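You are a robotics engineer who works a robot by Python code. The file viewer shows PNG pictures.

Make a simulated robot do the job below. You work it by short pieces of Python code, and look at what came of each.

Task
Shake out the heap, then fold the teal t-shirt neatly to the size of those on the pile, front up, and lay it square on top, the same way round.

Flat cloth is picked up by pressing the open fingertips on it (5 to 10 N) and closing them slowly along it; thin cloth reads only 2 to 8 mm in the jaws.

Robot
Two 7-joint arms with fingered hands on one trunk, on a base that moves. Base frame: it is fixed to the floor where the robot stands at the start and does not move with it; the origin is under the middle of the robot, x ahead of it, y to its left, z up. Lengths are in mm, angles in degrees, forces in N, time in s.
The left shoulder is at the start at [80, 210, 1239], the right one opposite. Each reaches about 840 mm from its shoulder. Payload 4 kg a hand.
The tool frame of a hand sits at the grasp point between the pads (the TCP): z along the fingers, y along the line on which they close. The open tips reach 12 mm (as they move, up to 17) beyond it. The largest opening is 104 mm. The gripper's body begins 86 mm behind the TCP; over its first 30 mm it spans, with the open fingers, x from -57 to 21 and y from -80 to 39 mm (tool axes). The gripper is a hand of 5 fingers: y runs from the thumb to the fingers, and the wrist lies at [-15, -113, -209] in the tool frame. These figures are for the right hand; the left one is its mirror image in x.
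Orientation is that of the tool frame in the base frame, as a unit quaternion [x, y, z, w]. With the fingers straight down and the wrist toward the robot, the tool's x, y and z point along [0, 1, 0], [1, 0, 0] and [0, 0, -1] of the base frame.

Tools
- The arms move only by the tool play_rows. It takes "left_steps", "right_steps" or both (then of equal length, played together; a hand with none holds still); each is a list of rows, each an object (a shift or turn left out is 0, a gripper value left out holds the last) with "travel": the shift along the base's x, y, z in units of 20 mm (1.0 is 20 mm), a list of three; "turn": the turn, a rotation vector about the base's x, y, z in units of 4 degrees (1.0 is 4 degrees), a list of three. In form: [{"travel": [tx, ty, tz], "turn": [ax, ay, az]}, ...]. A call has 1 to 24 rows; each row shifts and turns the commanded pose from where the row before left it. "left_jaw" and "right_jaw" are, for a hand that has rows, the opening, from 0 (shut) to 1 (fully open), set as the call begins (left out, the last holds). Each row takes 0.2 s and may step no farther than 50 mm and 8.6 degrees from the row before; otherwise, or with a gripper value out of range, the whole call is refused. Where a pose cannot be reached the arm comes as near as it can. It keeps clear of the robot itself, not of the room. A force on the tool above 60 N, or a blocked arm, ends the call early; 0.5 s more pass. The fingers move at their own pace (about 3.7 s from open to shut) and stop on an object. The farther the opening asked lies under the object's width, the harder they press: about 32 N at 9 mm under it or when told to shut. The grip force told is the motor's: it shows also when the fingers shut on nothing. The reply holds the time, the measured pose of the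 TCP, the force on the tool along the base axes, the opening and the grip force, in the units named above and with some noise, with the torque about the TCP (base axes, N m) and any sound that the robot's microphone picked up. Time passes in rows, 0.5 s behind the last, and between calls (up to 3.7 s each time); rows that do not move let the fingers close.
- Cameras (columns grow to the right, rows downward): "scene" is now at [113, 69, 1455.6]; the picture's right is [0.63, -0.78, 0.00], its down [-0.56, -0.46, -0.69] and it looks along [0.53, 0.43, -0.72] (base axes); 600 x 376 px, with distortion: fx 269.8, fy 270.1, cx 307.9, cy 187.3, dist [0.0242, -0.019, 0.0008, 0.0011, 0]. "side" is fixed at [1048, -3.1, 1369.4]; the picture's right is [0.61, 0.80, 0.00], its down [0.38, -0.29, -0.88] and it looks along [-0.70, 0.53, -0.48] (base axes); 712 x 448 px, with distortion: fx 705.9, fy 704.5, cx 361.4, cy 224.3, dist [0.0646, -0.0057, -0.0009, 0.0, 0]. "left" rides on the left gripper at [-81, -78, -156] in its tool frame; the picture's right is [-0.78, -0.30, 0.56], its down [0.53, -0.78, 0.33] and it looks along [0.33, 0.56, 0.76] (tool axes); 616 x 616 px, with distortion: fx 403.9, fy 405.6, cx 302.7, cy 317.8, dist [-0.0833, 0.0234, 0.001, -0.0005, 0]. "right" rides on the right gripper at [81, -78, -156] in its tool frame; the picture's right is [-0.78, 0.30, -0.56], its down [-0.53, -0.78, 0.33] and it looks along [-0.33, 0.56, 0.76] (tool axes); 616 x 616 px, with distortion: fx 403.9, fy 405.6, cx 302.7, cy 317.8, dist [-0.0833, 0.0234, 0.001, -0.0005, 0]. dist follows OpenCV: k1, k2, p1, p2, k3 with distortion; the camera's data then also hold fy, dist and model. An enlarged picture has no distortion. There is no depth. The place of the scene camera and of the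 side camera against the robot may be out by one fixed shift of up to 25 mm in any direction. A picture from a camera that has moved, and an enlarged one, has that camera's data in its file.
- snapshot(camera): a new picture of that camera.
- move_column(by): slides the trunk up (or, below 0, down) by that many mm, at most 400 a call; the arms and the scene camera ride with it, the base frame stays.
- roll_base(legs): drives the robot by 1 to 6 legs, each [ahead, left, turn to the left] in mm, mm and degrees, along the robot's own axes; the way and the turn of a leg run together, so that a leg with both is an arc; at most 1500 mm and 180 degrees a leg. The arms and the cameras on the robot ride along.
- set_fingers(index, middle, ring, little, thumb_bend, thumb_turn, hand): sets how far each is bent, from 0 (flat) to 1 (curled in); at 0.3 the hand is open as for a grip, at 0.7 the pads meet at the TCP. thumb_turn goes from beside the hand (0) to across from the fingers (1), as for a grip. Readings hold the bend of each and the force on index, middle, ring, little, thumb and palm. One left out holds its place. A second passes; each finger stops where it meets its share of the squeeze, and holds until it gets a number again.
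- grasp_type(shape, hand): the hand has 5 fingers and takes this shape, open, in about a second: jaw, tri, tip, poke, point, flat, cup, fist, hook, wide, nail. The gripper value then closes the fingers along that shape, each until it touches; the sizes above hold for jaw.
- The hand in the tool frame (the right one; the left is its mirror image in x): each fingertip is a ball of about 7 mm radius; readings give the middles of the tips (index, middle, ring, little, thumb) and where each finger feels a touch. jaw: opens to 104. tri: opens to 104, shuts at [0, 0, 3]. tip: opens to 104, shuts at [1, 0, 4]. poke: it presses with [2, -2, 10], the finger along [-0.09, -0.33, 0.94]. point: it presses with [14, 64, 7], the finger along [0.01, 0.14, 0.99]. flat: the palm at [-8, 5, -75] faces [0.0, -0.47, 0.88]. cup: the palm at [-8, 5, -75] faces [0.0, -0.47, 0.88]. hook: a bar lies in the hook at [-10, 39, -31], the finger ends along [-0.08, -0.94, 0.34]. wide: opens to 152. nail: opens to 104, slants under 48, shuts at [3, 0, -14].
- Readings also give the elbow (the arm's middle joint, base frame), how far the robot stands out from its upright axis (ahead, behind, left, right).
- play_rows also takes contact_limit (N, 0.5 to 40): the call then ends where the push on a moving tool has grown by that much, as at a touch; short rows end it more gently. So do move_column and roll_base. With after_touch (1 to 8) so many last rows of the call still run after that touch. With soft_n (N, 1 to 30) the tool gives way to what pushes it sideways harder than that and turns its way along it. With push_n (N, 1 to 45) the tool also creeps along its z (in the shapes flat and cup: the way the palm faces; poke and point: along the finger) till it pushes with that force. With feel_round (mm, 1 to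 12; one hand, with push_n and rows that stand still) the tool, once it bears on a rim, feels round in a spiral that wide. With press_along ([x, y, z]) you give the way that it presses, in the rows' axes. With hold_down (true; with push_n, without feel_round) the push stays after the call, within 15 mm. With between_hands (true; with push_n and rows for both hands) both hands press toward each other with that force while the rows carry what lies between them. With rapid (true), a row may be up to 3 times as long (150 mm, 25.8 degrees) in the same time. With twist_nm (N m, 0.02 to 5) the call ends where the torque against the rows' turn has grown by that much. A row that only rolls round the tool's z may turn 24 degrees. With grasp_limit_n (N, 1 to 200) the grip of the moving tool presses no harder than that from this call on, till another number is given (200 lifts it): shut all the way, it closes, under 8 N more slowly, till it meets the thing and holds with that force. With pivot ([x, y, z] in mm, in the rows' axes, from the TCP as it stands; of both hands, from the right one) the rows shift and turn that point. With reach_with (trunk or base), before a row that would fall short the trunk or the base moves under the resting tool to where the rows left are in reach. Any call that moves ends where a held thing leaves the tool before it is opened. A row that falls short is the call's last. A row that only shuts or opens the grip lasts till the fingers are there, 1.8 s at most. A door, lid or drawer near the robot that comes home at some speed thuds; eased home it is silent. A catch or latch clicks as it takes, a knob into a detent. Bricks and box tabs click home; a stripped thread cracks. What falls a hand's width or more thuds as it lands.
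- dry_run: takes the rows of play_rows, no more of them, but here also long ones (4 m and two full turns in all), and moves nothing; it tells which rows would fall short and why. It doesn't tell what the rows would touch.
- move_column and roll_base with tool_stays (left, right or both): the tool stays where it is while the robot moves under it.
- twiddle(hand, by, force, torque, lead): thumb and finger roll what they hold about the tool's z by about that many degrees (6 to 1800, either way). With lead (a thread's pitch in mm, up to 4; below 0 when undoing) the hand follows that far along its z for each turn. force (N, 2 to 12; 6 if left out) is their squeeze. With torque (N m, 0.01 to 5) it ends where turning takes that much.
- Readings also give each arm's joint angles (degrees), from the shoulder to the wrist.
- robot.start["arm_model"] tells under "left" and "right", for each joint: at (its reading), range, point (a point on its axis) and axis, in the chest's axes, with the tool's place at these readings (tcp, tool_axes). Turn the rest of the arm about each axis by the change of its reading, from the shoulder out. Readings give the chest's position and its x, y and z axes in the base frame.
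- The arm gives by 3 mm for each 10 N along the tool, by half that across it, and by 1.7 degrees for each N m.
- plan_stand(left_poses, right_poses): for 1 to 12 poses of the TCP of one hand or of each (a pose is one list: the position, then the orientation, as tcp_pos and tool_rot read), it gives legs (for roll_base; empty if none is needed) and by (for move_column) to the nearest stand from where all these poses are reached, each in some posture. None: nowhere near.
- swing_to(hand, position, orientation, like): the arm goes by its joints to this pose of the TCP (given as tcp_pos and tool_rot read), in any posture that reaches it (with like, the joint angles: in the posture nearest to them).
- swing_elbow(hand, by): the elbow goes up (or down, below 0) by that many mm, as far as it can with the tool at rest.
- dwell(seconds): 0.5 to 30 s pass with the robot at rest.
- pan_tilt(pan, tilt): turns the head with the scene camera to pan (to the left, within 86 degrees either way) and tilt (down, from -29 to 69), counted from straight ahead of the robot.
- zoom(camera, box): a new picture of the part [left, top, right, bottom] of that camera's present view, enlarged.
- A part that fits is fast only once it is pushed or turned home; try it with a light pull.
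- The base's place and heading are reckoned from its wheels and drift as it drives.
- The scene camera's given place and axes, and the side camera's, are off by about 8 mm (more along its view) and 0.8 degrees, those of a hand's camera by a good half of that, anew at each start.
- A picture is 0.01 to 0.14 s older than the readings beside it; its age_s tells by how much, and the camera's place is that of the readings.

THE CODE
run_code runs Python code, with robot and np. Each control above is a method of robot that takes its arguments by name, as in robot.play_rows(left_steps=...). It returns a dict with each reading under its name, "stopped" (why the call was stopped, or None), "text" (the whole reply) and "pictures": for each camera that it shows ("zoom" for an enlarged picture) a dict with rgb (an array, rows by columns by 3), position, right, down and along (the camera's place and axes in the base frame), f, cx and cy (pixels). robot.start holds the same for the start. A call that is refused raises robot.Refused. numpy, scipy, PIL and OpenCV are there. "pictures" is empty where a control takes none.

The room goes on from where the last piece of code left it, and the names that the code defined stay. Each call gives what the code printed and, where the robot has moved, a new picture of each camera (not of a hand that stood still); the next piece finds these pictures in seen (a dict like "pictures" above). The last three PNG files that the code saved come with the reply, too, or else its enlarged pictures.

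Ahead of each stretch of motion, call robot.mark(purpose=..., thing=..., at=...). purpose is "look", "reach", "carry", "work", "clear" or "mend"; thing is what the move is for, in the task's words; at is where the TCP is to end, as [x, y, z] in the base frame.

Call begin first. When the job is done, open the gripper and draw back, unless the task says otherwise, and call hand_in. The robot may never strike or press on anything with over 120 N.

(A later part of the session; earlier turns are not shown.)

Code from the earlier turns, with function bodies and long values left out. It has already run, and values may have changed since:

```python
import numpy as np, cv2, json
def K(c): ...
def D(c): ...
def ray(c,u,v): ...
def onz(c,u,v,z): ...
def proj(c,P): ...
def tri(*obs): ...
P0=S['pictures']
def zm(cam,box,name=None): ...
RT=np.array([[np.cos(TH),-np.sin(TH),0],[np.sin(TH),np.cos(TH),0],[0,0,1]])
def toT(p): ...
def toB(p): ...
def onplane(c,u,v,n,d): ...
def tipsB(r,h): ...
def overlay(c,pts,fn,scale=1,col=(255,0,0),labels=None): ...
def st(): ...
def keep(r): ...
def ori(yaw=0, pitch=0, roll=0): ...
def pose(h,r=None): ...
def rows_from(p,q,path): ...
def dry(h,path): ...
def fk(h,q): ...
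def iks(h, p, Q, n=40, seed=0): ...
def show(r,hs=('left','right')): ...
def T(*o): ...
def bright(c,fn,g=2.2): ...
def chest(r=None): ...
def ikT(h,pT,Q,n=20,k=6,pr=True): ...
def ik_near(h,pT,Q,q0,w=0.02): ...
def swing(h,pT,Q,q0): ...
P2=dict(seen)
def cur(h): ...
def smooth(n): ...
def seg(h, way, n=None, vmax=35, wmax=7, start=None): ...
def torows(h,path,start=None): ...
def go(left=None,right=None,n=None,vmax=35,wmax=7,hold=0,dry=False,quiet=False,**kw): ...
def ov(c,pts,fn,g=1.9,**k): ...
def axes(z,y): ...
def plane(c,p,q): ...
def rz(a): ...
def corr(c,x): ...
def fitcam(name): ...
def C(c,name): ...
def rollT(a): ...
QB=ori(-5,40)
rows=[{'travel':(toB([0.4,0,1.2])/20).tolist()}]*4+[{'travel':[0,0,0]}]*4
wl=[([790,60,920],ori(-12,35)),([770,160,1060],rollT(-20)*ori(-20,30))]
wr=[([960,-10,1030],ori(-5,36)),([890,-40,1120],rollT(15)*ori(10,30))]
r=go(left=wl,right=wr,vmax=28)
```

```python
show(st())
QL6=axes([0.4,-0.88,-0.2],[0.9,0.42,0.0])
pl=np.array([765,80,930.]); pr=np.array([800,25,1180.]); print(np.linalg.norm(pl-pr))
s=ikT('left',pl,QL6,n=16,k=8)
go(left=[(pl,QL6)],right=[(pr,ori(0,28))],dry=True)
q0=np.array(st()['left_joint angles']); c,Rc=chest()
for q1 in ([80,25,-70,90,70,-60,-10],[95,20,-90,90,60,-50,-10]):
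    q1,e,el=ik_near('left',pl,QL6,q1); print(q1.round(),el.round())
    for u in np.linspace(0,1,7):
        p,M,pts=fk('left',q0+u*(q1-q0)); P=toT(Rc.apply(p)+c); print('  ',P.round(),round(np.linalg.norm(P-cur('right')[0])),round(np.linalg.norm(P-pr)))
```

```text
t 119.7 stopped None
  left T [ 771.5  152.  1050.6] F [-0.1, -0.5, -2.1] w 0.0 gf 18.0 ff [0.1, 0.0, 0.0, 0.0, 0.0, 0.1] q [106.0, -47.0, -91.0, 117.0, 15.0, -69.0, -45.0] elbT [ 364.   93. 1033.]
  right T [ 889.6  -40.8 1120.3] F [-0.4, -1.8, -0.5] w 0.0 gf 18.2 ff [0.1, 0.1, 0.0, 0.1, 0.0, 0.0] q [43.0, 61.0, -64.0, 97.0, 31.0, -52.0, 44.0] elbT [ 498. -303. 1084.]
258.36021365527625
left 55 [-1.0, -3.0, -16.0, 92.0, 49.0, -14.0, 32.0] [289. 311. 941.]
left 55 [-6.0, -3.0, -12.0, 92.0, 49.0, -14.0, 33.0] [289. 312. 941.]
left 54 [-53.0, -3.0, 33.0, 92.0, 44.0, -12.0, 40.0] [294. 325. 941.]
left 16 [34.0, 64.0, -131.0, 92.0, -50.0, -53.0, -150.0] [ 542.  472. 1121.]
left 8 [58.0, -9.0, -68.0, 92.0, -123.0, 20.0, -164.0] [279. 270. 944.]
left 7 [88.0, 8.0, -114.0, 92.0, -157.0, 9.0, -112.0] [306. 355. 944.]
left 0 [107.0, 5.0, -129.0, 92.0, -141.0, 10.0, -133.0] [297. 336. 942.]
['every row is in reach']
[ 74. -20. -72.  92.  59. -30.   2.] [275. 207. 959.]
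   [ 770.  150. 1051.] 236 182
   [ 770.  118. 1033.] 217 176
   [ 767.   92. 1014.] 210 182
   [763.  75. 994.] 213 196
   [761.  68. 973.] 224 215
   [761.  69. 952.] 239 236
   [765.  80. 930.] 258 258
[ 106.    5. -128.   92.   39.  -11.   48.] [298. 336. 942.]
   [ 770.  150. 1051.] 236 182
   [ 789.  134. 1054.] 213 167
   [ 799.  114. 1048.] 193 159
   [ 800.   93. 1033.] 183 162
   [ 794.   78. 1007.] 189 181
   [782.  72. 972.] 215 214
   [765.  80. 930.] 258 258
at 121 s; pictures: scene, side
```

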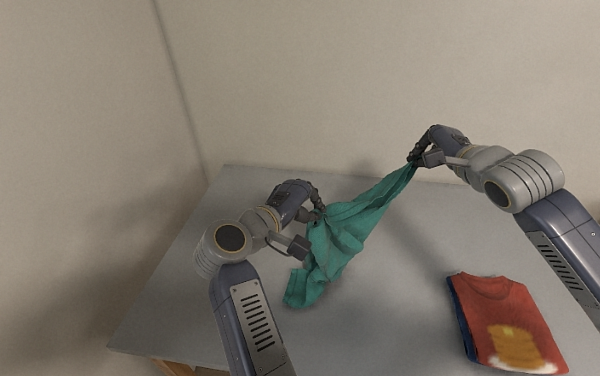

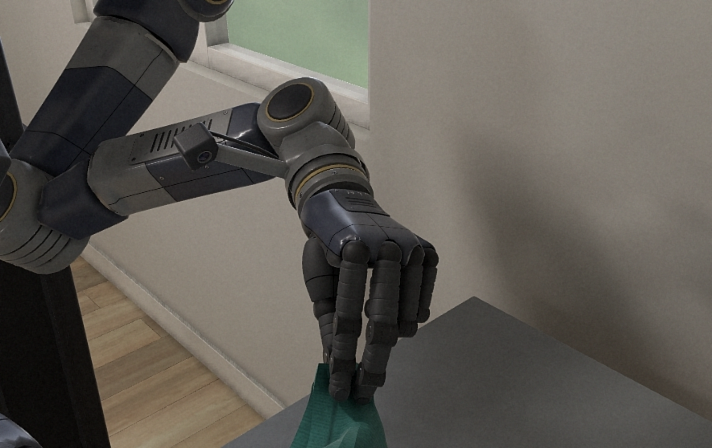

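```python
pl=np.array([810,110,955.]); pr=np.array([838,62,1205.]); print(np.linalg.norm(pl-pr))
s=ikT('left',pl,QL6,n=14,k=6)
q1,e,el=ik_near('left',pl,QL6,[65,25,-80,85,45,-10,30]); print(q1.round(),el.round())
for u in np.linspace(0,1,7):
    p,M,pts=fk('left',q0+u*(q1-q0)); P=toT(Rc.apply(p)+c); print('  ',P.round(),round(np.linalg.norm(P-cur('right')[0])),toT(Rc.apply(pts[3])+c).round())
go(right=[(pr,ori(-5,32))],dry=True); print(ik_near('right',pr,ori(-5,32),st()['right_joint angles']))
```

```text
256.1015423616187
left 57 [21.0, 6.0, -34.0, 90.0, 50.0, -20.0, 35.0] [331. 320. 939.]
left 57 [-12.0, 5.0, 2.0, 90.0, 52.0, -23.0, 30.0] [328. 303. 939.]
left 57 [-44.0, 6.0, 37.0, 90.0, 53.0, -25.0, 25.0] [325. 286. 939.]
left 24 [52.0, 13.0, -73.0, 90.0, -140.0, 15.0, -125.0] [344. 364. 945.]
left 21 [39.0, 68.0, -126.0, 90.0, -51.0, -42.0, -147.0] [ 534.  494. 1140.]
left 20 [55.0, 15.0, -78.0, 90.0, -144.0, 13.0, -118.0] [348. 374. 948.]
[ 51.  12. -71.  90.  42. -15.  51.] [342. 358. 944.]
   [ 770.  150. 1051.] 236 [ 365.   89. 1033.]
   [ 760.  116. 1005.] 234 [ 325.  122. 1000.]
   [751.  97. 966.] 248 [298. 166. 973.]
   [750.  91. 937.] 265 [285. 217. 954.]
   [759.  95. 923.] 273 [289. 269. 943.]
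   [780. 103. 928.] 264 [308. 318. 939.]
   [810. 110. 955.] 238 [342. 358. 944.]
['every row is in reach']
(array([ 13.64460302,  82.06310582, -64.47611872,  97.4398781 ,
        15.35350477, -95.63798011,  63.93637069]), np.float64(0.011281454076077682), array([ 607.45839446, -202.84699137, 1187.6784093 ]))
at 121 s; pictures: scene, side
```

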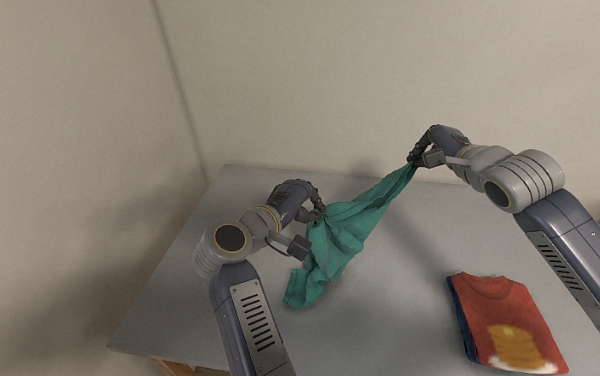

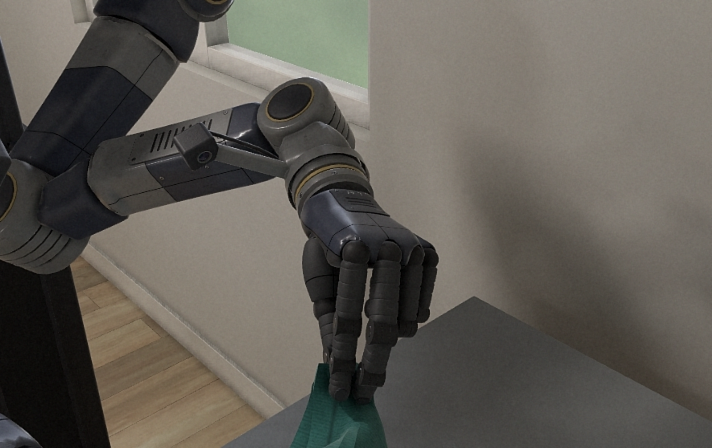

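```python
robot.mark(purpose='mend',thing='free the caught cuff of the teal t-shirt',at=toB(pl).tolist())
r=go(right=[([860,0,1115],rollT(10)*ori(5,30))],vmax=20)
r=keep(robot.swing_to(hand='left',position=toB(pl).tolist(),orientation=QL6.as_quat().tolist(),like=q1.tolist())); show(r,('left',))
r=go(right=[([838,60,1200],ori(-5,32))],vmax=20)
bright(zm('left',[150,220,500,570]),'a.png',2.0)
```

```text
t 122.4 stopped None
  right T [ 861.3    1.2 1114.8] F [0.5, -2.8, 1.3] w 0.0 gf 17.8 ff [0.1, 0.0, 0.1, 0.1, 0.0, 0.0] q [36.0, 61.0, -65.0, 103.0, 18.0, -66.0, 54.0] elbT [ 523. -278. 1087.]
t 125.6 stopped None
  left T [810.5 110.  955.3] F [-2.4, -3.0, -3.9] w 0.0 gf 17.9 ff [0.1, 0.1, 0.0, 0.0, 0.0, 0.0] q [48.0, 10.0, -66.0, 90.0, 43.0, -16.0, 49.0] elbT [338. 352. 943.]
t 127.8 stopped None
  right T [ 837.3   60.7 1200.3] F [1.7, -2.8, -1.4] w 0.0 gf 18.1 ff [0.0, 0.0, 0.0, 0.0, 0.0, 0.0] q [13.0, 79.0, -62.0, 99.0, 12.0, -96.0, 62.0] elbT [ 603. -197. 1172.]
at 128 s; pictures: scene, right, left, side, a.png
```

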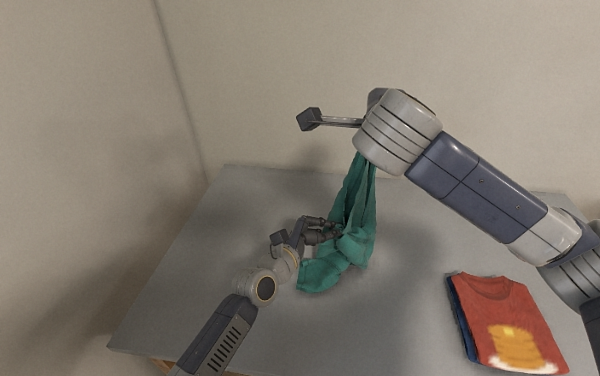

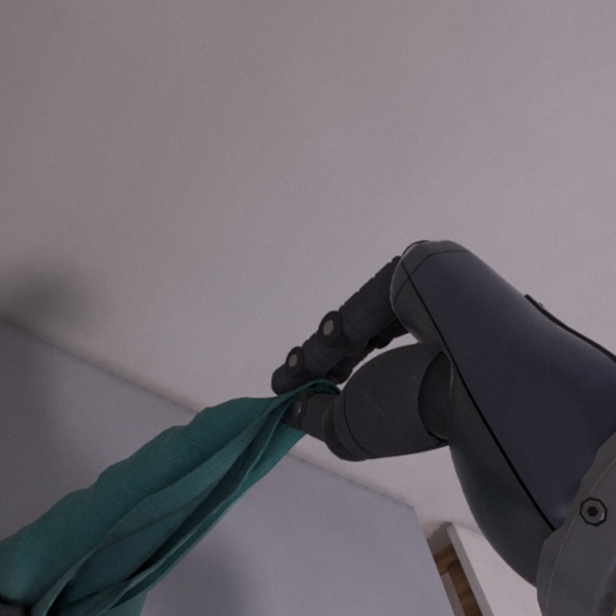

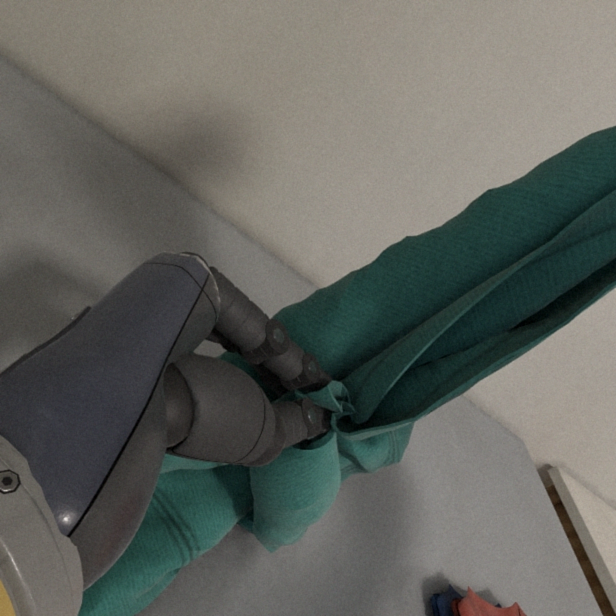

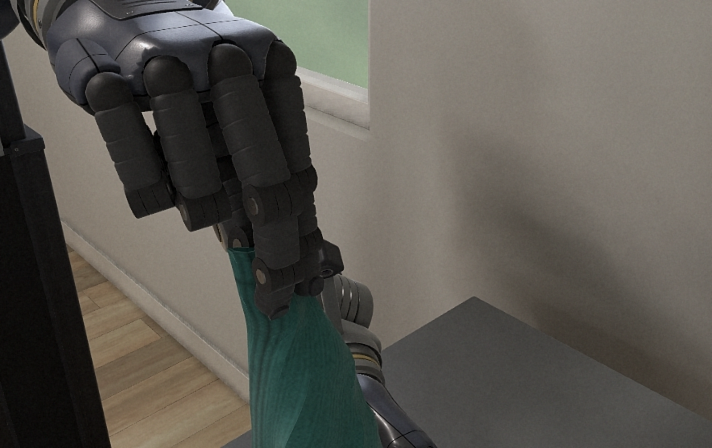

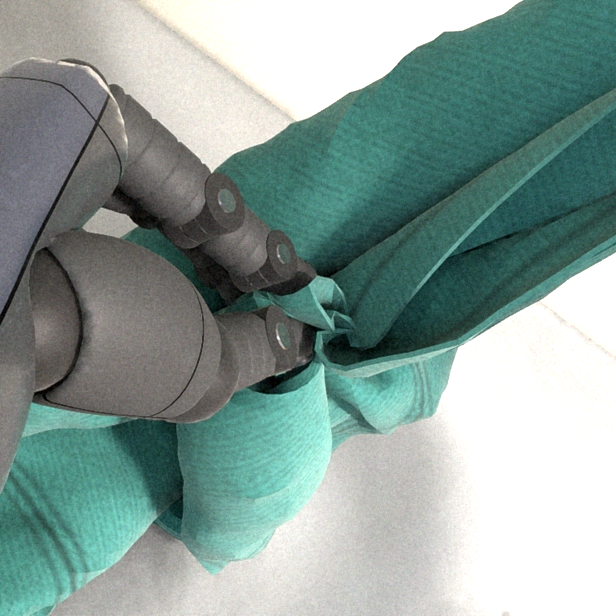

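```python
r=go(right=[([836,64,1215],ori(-5,32))],n=3,quiet=True)
r=keep(robot.play_rows(left_steps=[{'travel':[0,0,0]}]*7,left_jaw=0.3)); show(r)
bright(zm('left',[150,220,500,570],'l19'),'a.png',2.0); bright(zm('scene',[290,170,400,300],'s19'),'b.png',1.7)
```

```text
t 132.0 stopped None
  left T [810.4 110.4 955.2] F [-2.5, -3.2, -3.7] w 32.1 gf 0.0 ff [0.0, 0.0, 0.0, 0.1, 0.0, 0.0] q [47.0, 10.0, -66.0, 90.0, 43.0, -16.0, 49.0] elbT [338. 352. 942.]
  right T [ 836.3   63.8 1214.6] F [0.1, -2.1, -1.0] w 0.0 gf 18.4 ff [0.1, 0.0, 0.0, 0.0, 0.1, 0.0] q [12.0, 81.0, -60.0, 98.0, 14.0, -98.0, 60.0] elbT [ 607. -192. 1180.]
at 132 s; pictures: scene, right, left, side, a.png, b.png
```

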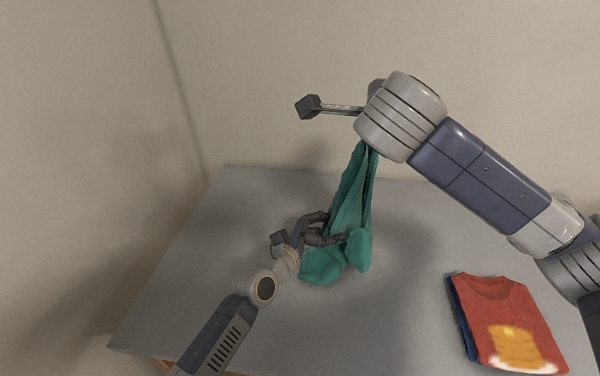

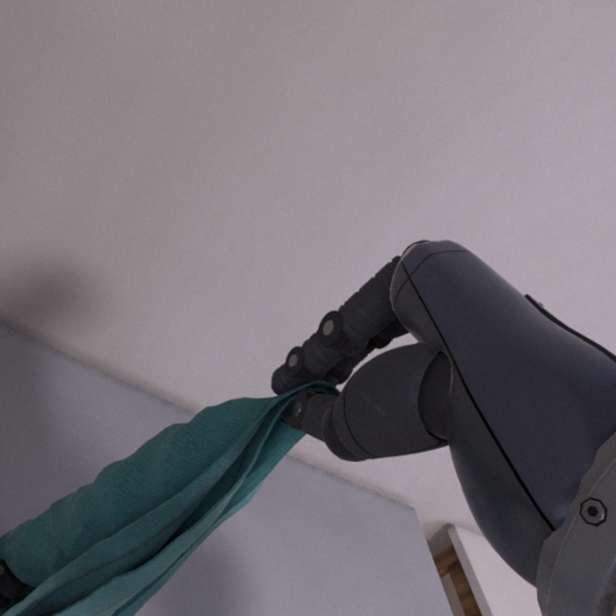

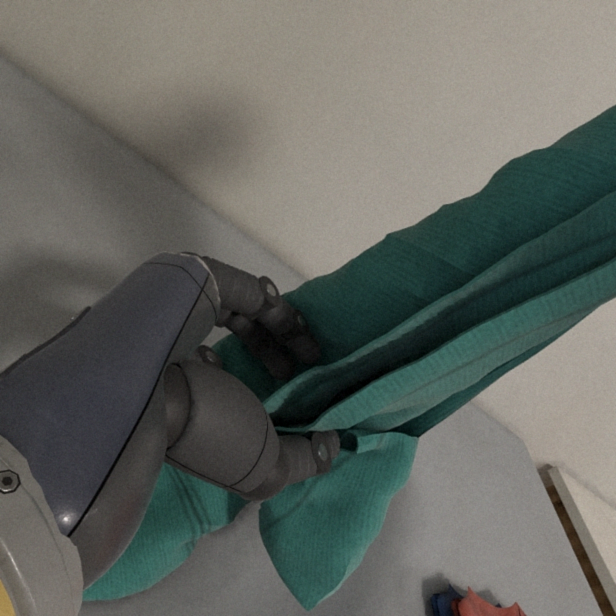

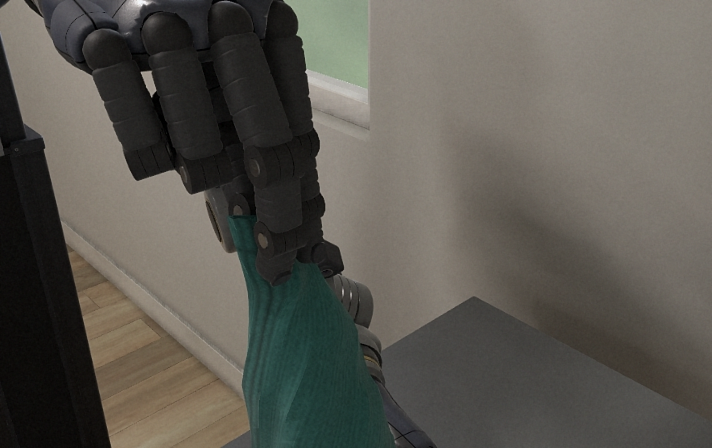

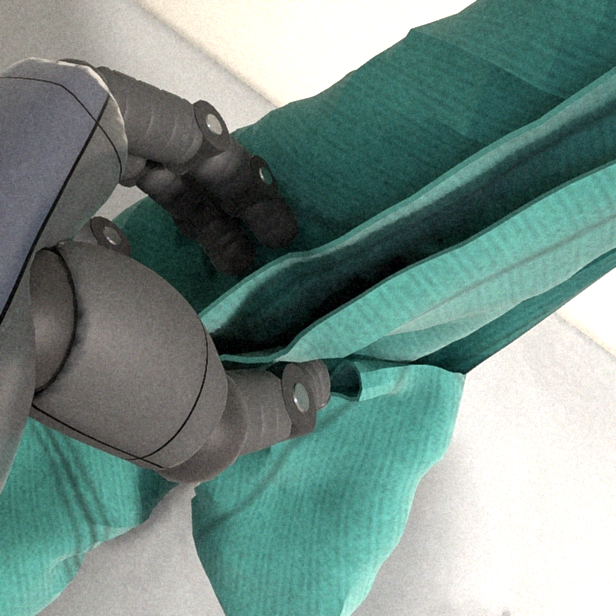

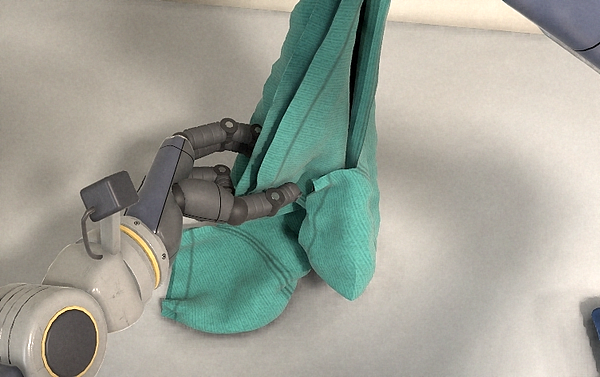

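```python
c1=zm('left',[235,340,385,490],'l20'); c2=C(zm('scene',[305,205,365,260],'s20'),'scene')
tp=tipsB(st(),'left')[[0,1,4]]
ov(c1,tp,'a.png',2.3); ov(c2,tp,'b.png',1.9)
print(toT(tp).round(1))
```

```text
[[834.3 114.4 963.2]
 [831.6 118.8 945.3]
 [790.8  98.  955.6]]
at 132 s; pictures: a.png, b.png
```

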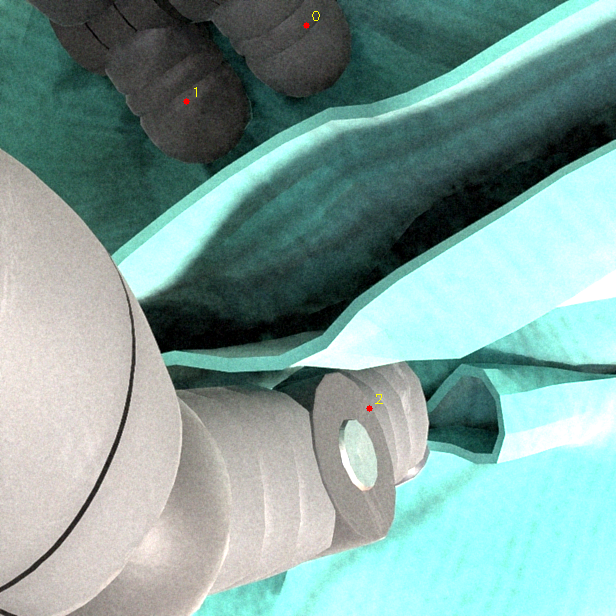

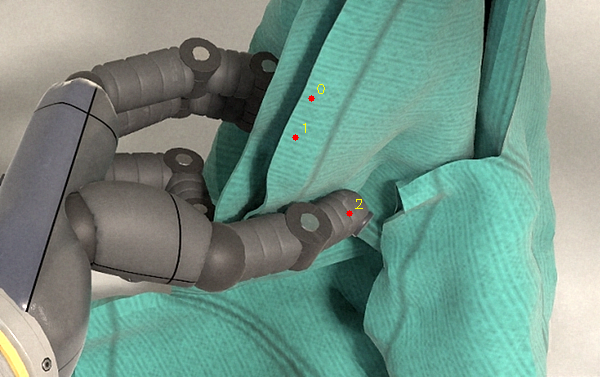

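```python
print(T((c1,290,362),(c2,243,214)),T((c1,330,113),(c2,262,105)),T((c1,497,400),(c2,398,185)))
z6=toT(QL6.as_matrix()[:,2])
r=go(left=[(pl-20*z6+[0,0,-12],QL6)],n=4,hold=2)
tp=tipsB(st(),'left')[[0,1,4]]
c1=zm('left',[235,340,385,490],'l21'); c2=C(zm('scene',[305,205,365,260],'s21'),'scene')
ov(c1,tp,'a.png',2.0); ov(c2,tp,'b.png',1.9)
```

```text
([763.9, 132.5, 982.8], [0.9, 0.9]) ([801.0, 128.7, 985.4], [5.5, 5.5]) ([798.6, 82.0, 960.9], [1.7, 1.7])
t 133.4 stopped None
  left T [802.  127.4 947.1] F [-1.1, -2.6, -1.9] w 32.1 gf 0.1 ff [0.0, 0.1, 0.0, 0.0, 0.1, 0.0] q [62.0, 8.0, -77.0, 91.0, 55.0, -18.0, 35.0] elbT [322. 349. 941.]
at 134 s; pictures: scene, left, side, a.png, b.png
```

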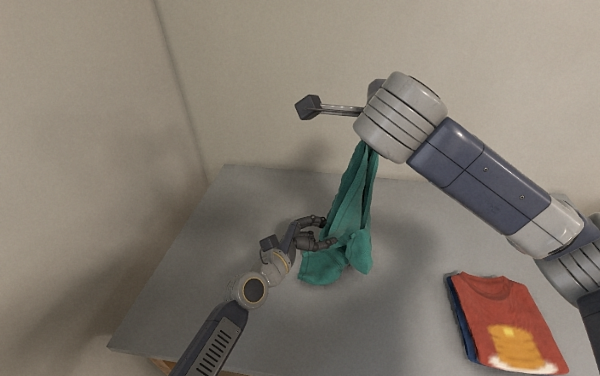

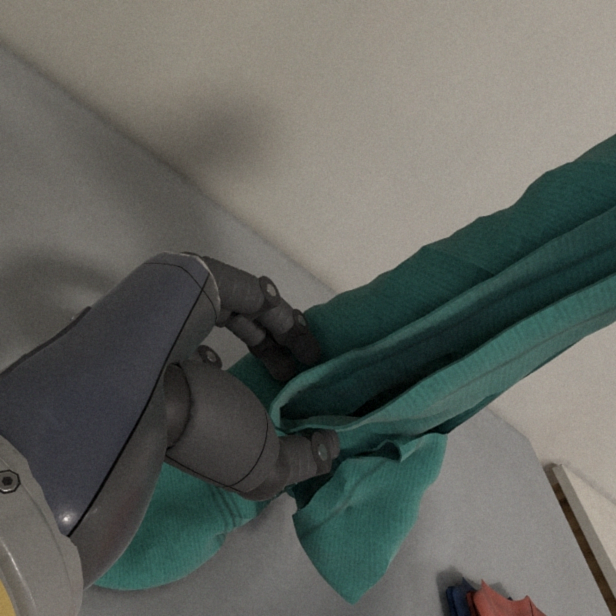

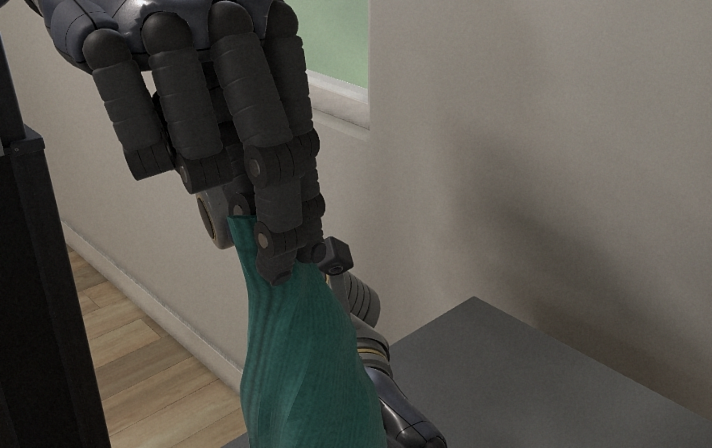

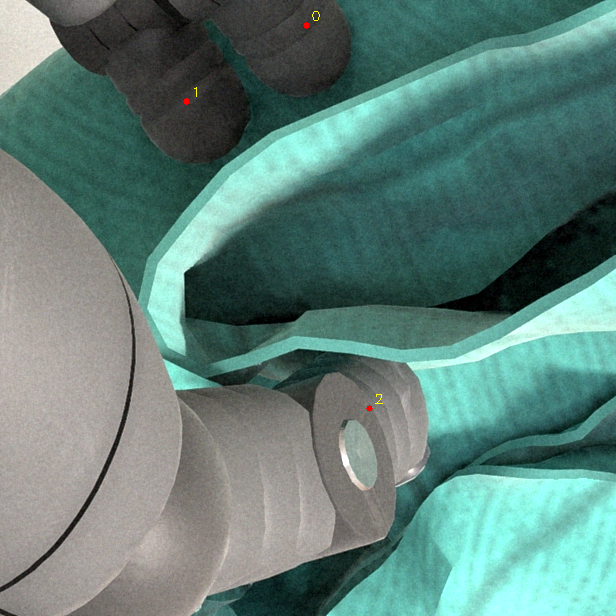

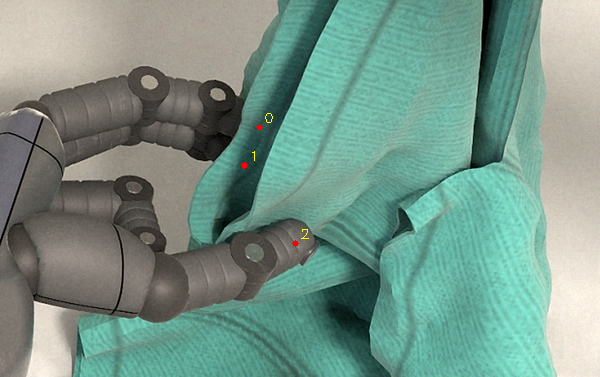

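```python
r=keep(robot.play_rows(left_steps=[{'travel':(toB([0,1,-0.5])/20).tolist()}]*3+[{'travel':[0,0,0]}]*5,left_jaw=0.0)); show(r,('left',)); print(r['left_fingertips'])
bright(zm('left',[235,340,385,490]),'a.png',2.0); bright(zm('scene',[305,205,365,260]),'b.png',1.9)
```

```text
t 136.9 stopped None
  left T [801.4 130.4 945.2] F [-1.7, -2.9, -1.9] w 0.0 gf 18.2 ff [0.0, 0.0, 0.0, 0.0, 0.0, 0.0] q [64.0, 8.0, -78.0, 91.0, 57.0, -18.0, 33.0] elbT [321. 348. 941.]
[[-11.2, 0.9, 3.3], [8.8, 2.6, 4.5], [24.0, -6.7, -61.6], [35.7, -7.9, -67.7], [-0.5, -6.5, 3.2]]
at 138 s; pictures: scene, left, side, a.png, b.png
```

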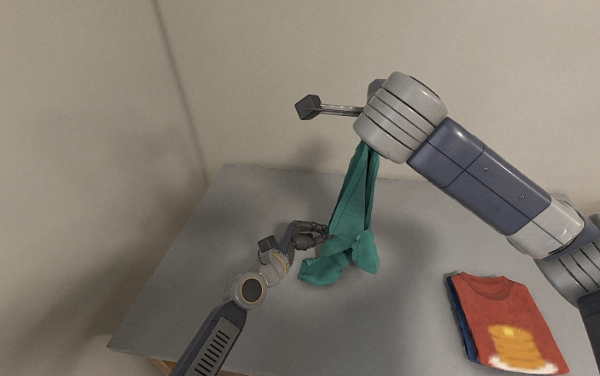

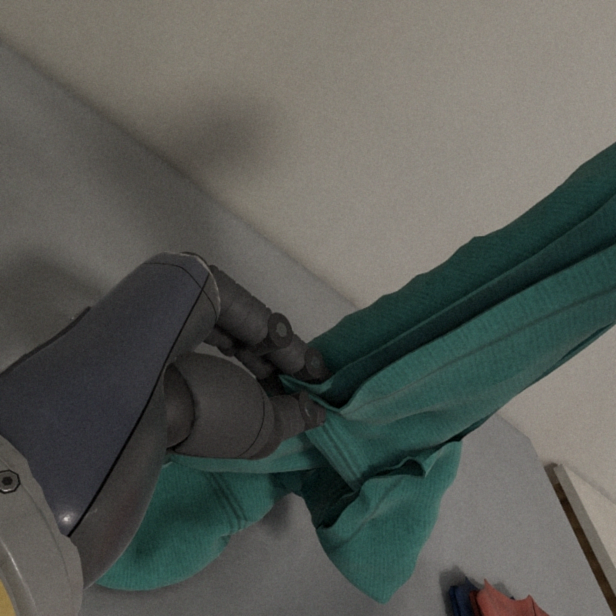

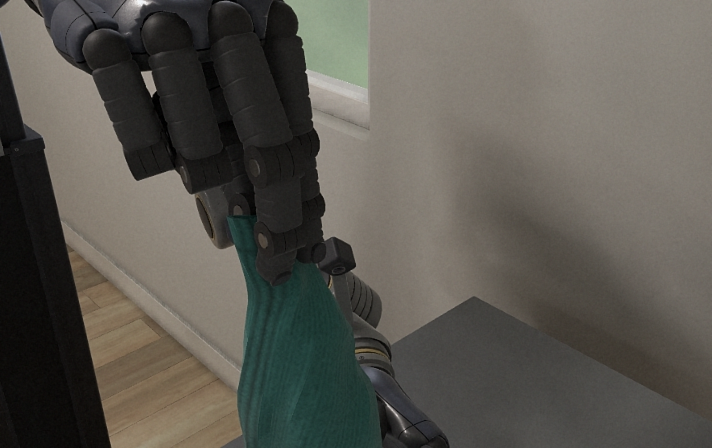

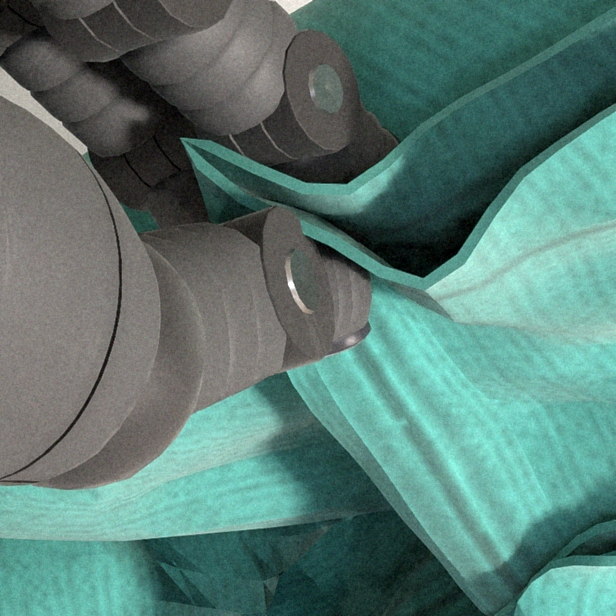

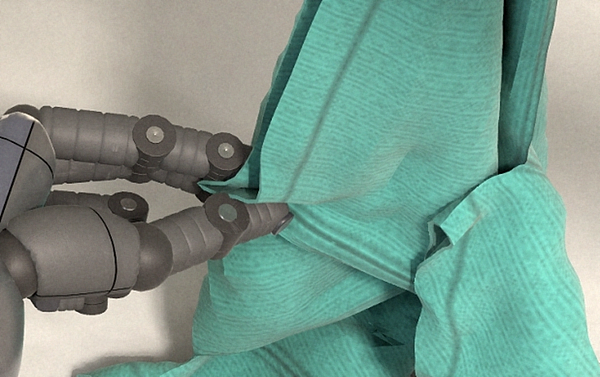

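```python
QLh=axes([0.4,-0.8,-0.42],[0.88,0.3,0.3]); QRh=axes([0.4,0.8,-0.42],[0.88,-0.3,0.3])
wl=[([800,175,1020],QL6),([785,225,1160],None),([760,228,1310],QLh)]
wr=[([830,30,1215],rollT(10)*ori(0,32)),([800,-15,1250],rollT(30)*ori(10,30)),([760,-35,1310],QRh)]
def paths(wl,wr,n):
    a=seg('left',wl,n); b=seg('right',wr,n); return [round(np.linalg.norm(x[0]-y[0])) for x,y in zip(a,b)]
print(paths(wl,wr,18)); go(left=wl,right=wr,dry=True)
```

```text
[273, 265, 258, 253, 251, 249, 249, 251, 256, 261, 262, 259, 258, 258, 259, 260, 262, 263]
['every row is in reach']
at 138 s; pictures: scene, side
```

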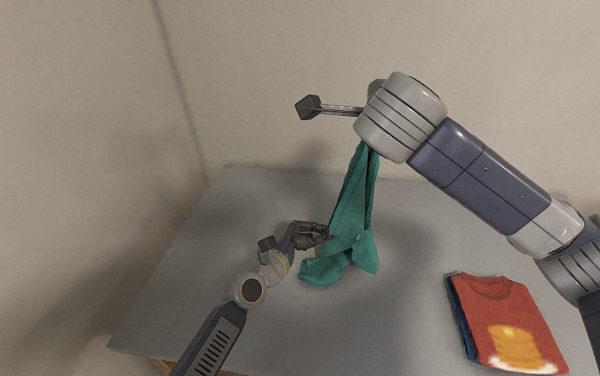

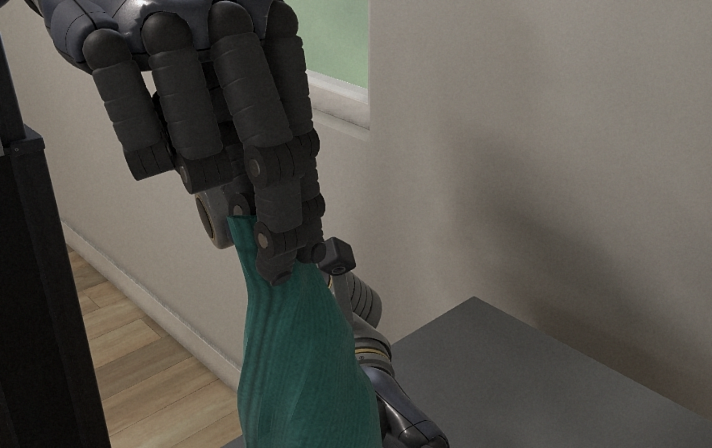

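```python
robot.mark(purpose='work',thing='shake out the teal t-shirt',at=toB([760,228,1310]).tolist())
r=go(left=wl,right=wr,n=18,hold=3)
bright(zm('scene',[200,40,520,300]),'a.png',1.3)
```

```text
t 142.1 stopped None
  left T [ 759.5  228.4 1310.2] F [-0.5, -2.5, -3.2] w 0.0 gf 18.0 ff [0.1, 0.0, 0.0, 0.0, 0.0, 0.1] q [52.0, 69.0, -41.0, 117.0, 60.0, -65.0, 77.0] elbT [ 479.  532. 1116.]
  right T [ 760.4  -35.8 1310.5] F [-2.5, -0.3, 0.6] w 0.0 gf 17.8 ff [0.1, 0.0, 0.0, 0.1, 0.0, 0.0] q [39.0, 60.0, -26.0, 117.0, 54.0, -78.0, 68.0] elbT [ 514. -277. 1075.]
at 143 s; pictures: scene, right, left, side, a.png
```

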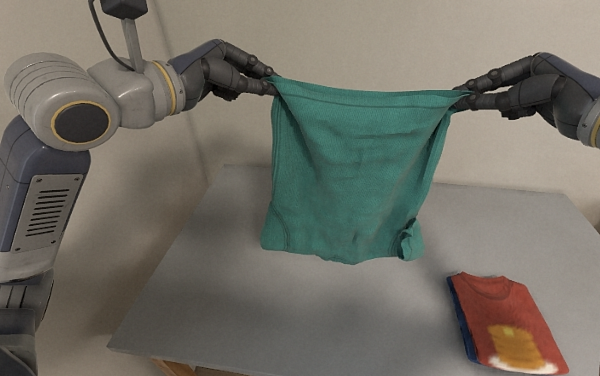

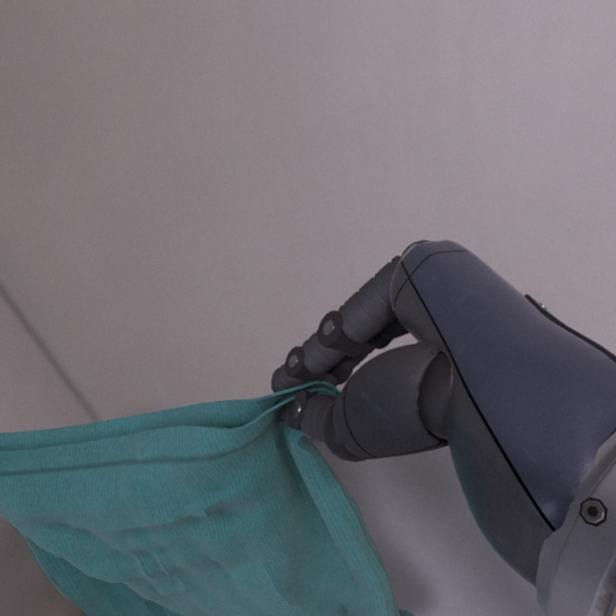

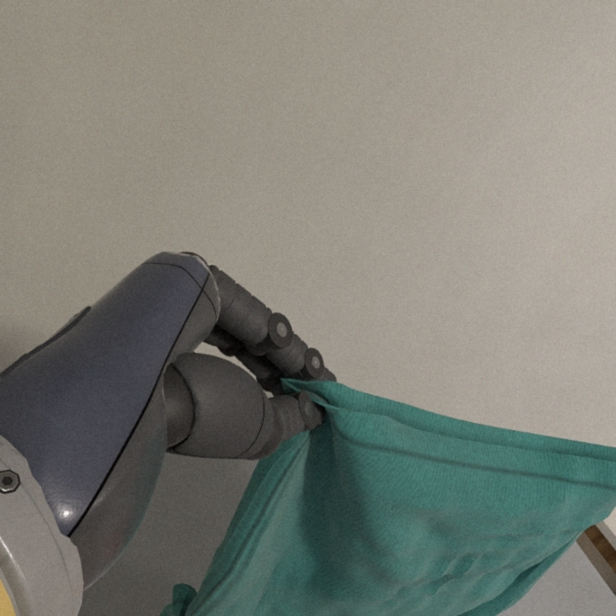

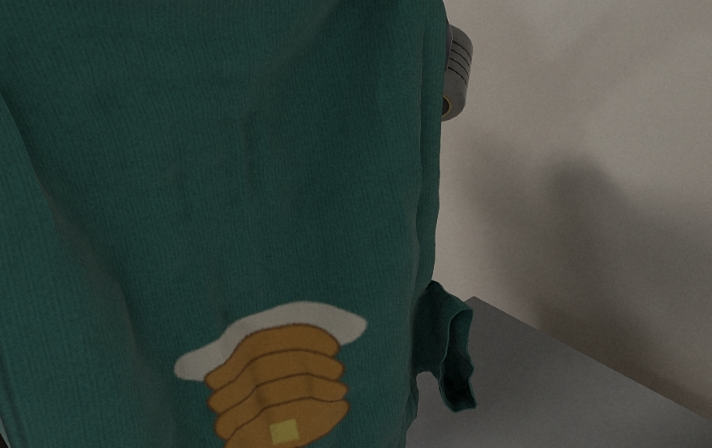

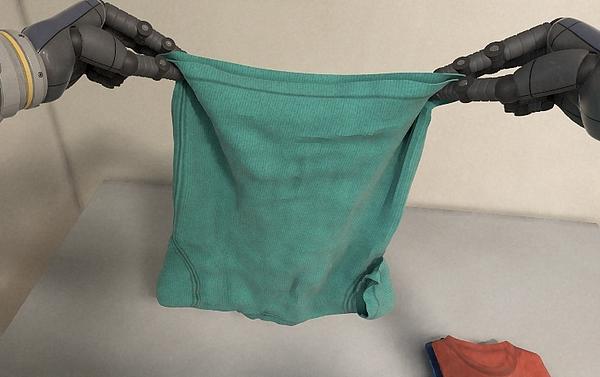

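```python
r=go(left=[([760,235,1300],QLh)],right=[([760,-42,1300],QRh)],n=2,hold=2)
def tv(v): return {'travel':(toB(v)/20).tolist()}
sh=[tv([30,0,45]),tv([-60,0,-90]),tv([60,0,90]),tv([-60,0,-90]),tv([60,0,90]),tv([-30,0,-45])]+[tv([0,0,0])]*4
print(robot.dry_run(left_steps=sh,right_steps=sh)['text'].split('\n')[0])
r=keep(robot.play_rows(left_steps=sh,right_steps=sh,rapid=True)); show(r)
bright(zm('scene',[200,40,520,300]),'a.png',1.3)
```

```text
t 144.6 stopped None
  left T [ 760.1  234.5 1299.7] F [-1.2, -3.0, -1.0] w 0.0 gf 17.8 ff [0.0, 0.0, 0.1, 0.0, 0.0, 0.0] q [54.0, 66.0, -42.0, 117.0, 62.0, -64.0, 74.0] elbT [ 470.  531. 1104.]
  right T [ 759.6  -41.5 1300. ] F [-2.8, -1.7, 0.6] w 0.0 gf 18.0 ff [0.0, 0.1, 0.0, 0.0, 0.1, 0.1] q [40.0, 58.0, -26.0, 117.0, 55.0, -77.0, 66.0] elbT [ 505. -275. 1063.]
every row is in reach
t 148.0 stopped None
  left T [ 760.2  234.6 1300.3] F [-1.4, -3.2, -0.6] w 0.0 gf 18.3 ff [0.0, 0.0, 0.1, 0.0, 0.0, 0.1] q [54.0, 67.0, -42.0, 117.0, 61.0, -64.0, 75.0] elbT [ 469.  533. 1107.]
  right T [ 760.3  -41.6 1300.1] F [-1.9, -1.1, 0.6] w 0.0 gf 18.7 ff [0.0, 0.0, 0.0, 0.1, 0.1, 0.1] q [25.0, 54.0, -9.0, 117.0, 48.0, -87.0, 57.0] elbT [ 531. -211. 1045.]
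at 149 s; pictures: scene, right, left, side, a.png
```

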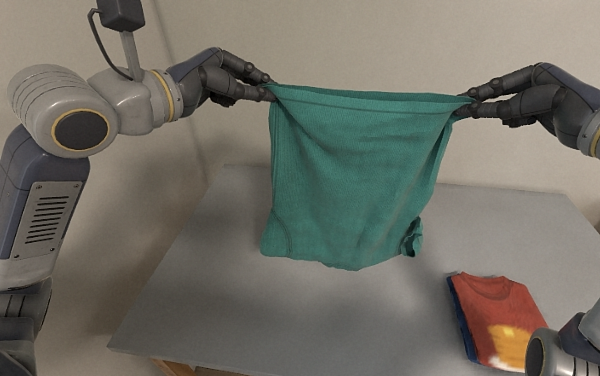

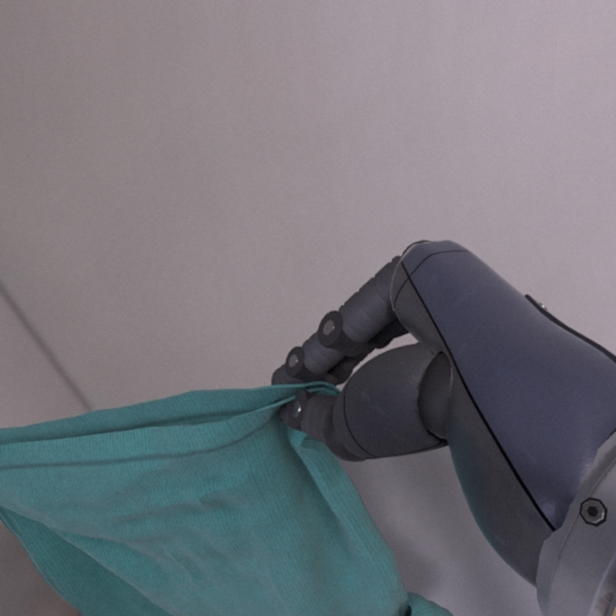

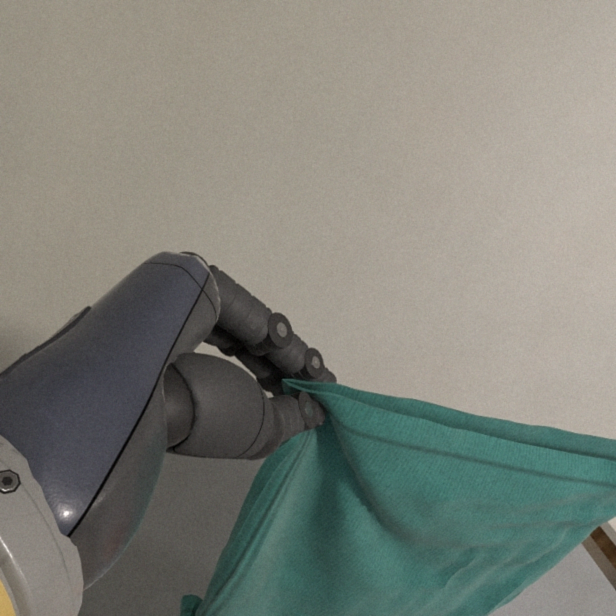

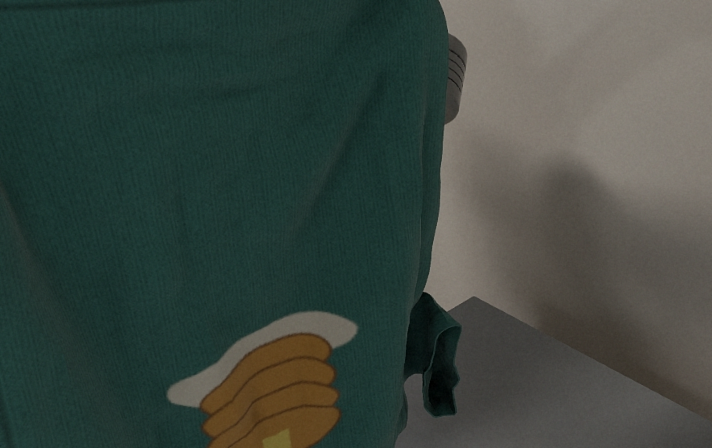

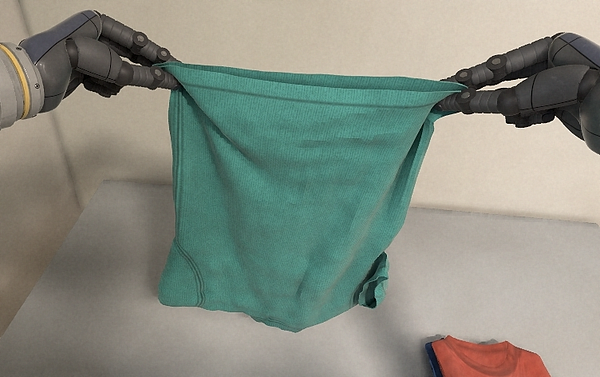

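```python
for yy in (140,170,200,230):
    print(yy,[toT(onplane(P2['side'],*p,RT[:,1],yy)).round() for p in [(45,148),(108,447)]])
print('start',[toT(onplane(P0['side'],5,447,RT[:,1],yy)).round() for yy in (45,75,105,135)])
sc=C(seen['scene'],'scene')
for p in [(262,252),(355,270),(412,257),(270,210),(420,218)]: print(p,toT(onplane(sc,*p,RT[:,0],760)).round())
def mir(z,y): return axes([z[0],-z[1],z[2]],[y[0],y[1],y[2]]),axes([z[0],z[1],z[2]],[y[0],-y[1],y[2]])
Qa=mir([0.25,0.65,-0.72],[0.92,0.25,0.2]); Qb=mir([0.2,0.35,-0.9],[0.95,0.05,0.2]); Qc=mir([0.12,0.2,-0.97],[0.98,-0.1,0.1])
for (x,z,Q) in [(650,1215,Qa),(680,1215,Qa),(800,1080,Qb),(950,900,Qc),(960,815,Qc)]:
    print(x,z,[np.round(t) for t in ik_near('left',[x,236,z],Q[0],[55,45,-50,110,50,-70,50])])
```

```text
140 [array([ 273.,  140., 1071.]), array([253., 140., 608.])]
170 [array([ 175.,  170., 1033.]), array([152., 170., 511.])]
200 [array([ 76., 200., 995.]), array([ 50., 200., 413.])]
230 [array([-23., 230., 957.]), array([-51., 230., 316.])]
start [array([ 90.,  45., 553.]), array([-116.,   75.,  378.]), array([-321.,  105.,  202.]), array([-526.,  135.,   26.])]
(262, 252) [760. 289. 899.]
(355, 270) [760.  59. 873.]
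(412, 257) [760. -55. 951.]
(270, 210) [ 760.  254. 1050.]
(420, 218) [ 760.  -41. 1072.]
650 1215 [array([ 58.,  65., -37., 134.,  70., -93.,  76.]), np.float64(0.0), array([ 454.,  536., 1097.])]
680 1215 [array([ 55.,  64., -39., 129.,  66., -91.,  72.]), np.float64(0.0), array([ 465.,  527., 1094.])]
800 1080 [array([ 46.,  55., -58., 107.,  41., -76.,  46.]), np.float64(0.0), array([ 480.,  490., 1061.])]
950 900 [array([ 25.,  57., -62.,  54.,  44., -44.,  20.]), np.float64(0.0), array([ 540.,  425., 1069.])]
960 815 [array([ 18.,  54., -61.,  37.,  50., -31.,  11.]), np.float64(0.0), array([ 544.,  394., 1055.])]
at 149 s; pictures: none, as the robot has not moved
```

```python
YC=96; HW=141
def both(pts,**k):
    wl=[([x,YC+HW,z],Q[0]) for x,z,Q in pts]; wr=[([x,YC-HW,z],Q[1]) for x,z,Q in pts]
    return go(left=wl,right=wr,**k)
pts=[(690,1275,Qa),(655,1245,Qa),(675,1205,Qa),(770,1100,Qb),(880,965,Qb)]
both(pts,dry=True)
robot.mark(purpose='carry',thing='lay the teal t-shirt flat, front down',at=toB([1100,YC+HW,815]).tolist())
r=both(pts[:2],vmax=16,hold=2)
bright(zm('scene',[150,60,560,376]),'a.png',1.3)
```

```text
['every row is in reach']
t 154.1 stopped None
  left T [ 655.   237.3 1244.2] F [0.9, -2.2, -1.8] w 0.0 gf 18.0 ff [0.0, 0.1, 0.0, 0.0, 0.0, 0.0] q [62.0, 77.0, -39.0, 130.0, 78.0, -87.0, 80.0] elbT [ 445.  568. 1156.]
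  right T [ 655.   -45.4 1245.4] F [0.2, -0.9, -0.7] w 0.0 gf 18.8 ff [0.0, 0.0, 0.0, 0.0, 0.0, 0.1] q [49.0, 68.0, -26.0, 130.0, 70.0, -102.0, 76.0] elbT [ 496. -322. 1111.]
at 155 s; pictures: scene, right, left, side, a.png
```

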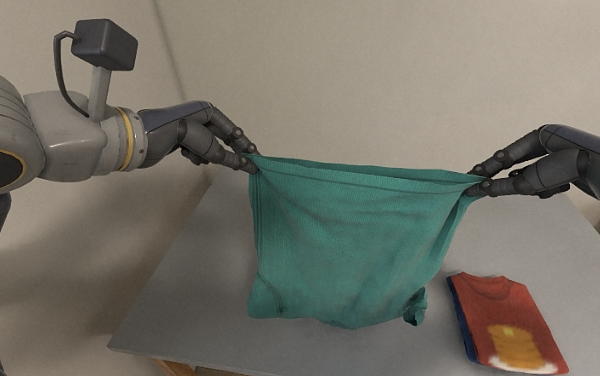

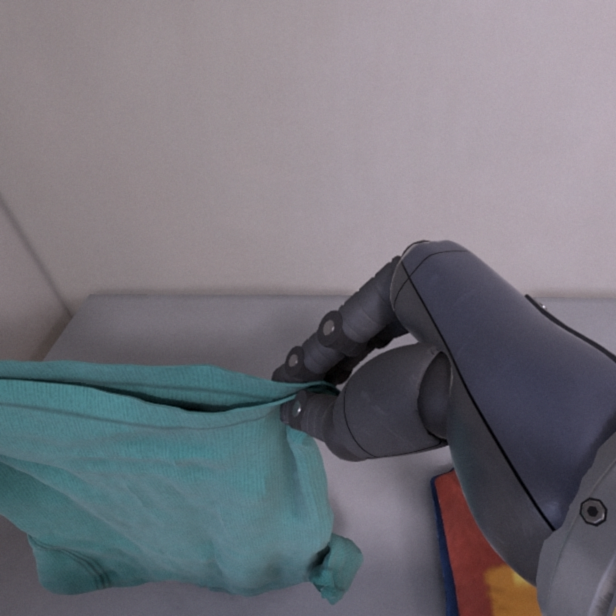

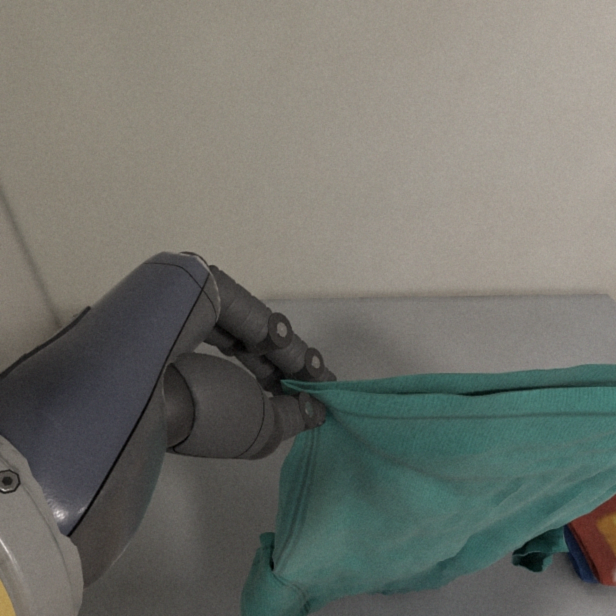

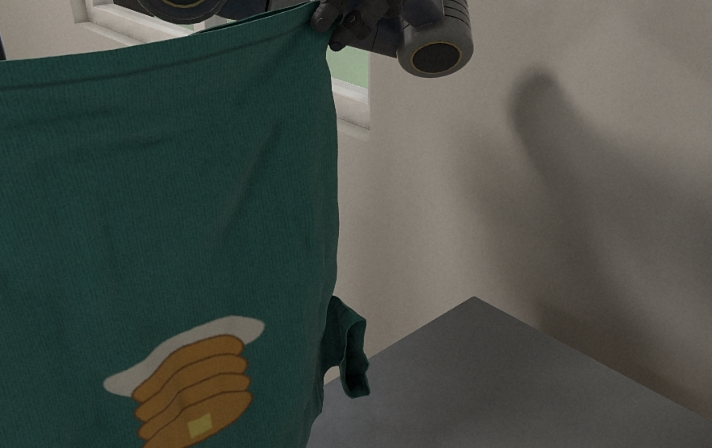

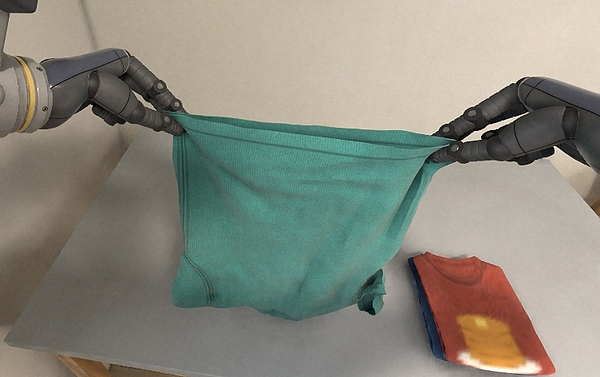

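```python
HW=143
r=both([(700,1200,Qa),(790,1095,Qb),(890,965,Qb)],vmax=32)
bright(zm('scene',[150,100,560,376]),'a.png',1.3)
```

```text
t 158.7 stopped None
  left T [889.7 238.2 964.7] F [-1.2, -1.1, -0.9] w 0.0 gf 17.5 ff [0.1, 0.0, 0.0, 0.0, 0.0, 0.0] q [43.0, 58.0, -75.0, 82.0, 41.0, -47.0, 45.0] elbT [ 493.  493. 1077.]
  right T [888.9 -46.2 964.7] F [1.0, 0.9, 2.0] w 0.0 gf 18.2 ff [0.0, 0.0, 0.0, 0.1, 0.1, 0.1] q [39.0, 48.0, -60.0, 82.0, 36.0, -54.0, 34.0] elbT [ 482. -262. 1033.]
at 159 s; pictures: scene, right, left, side, a.png
```

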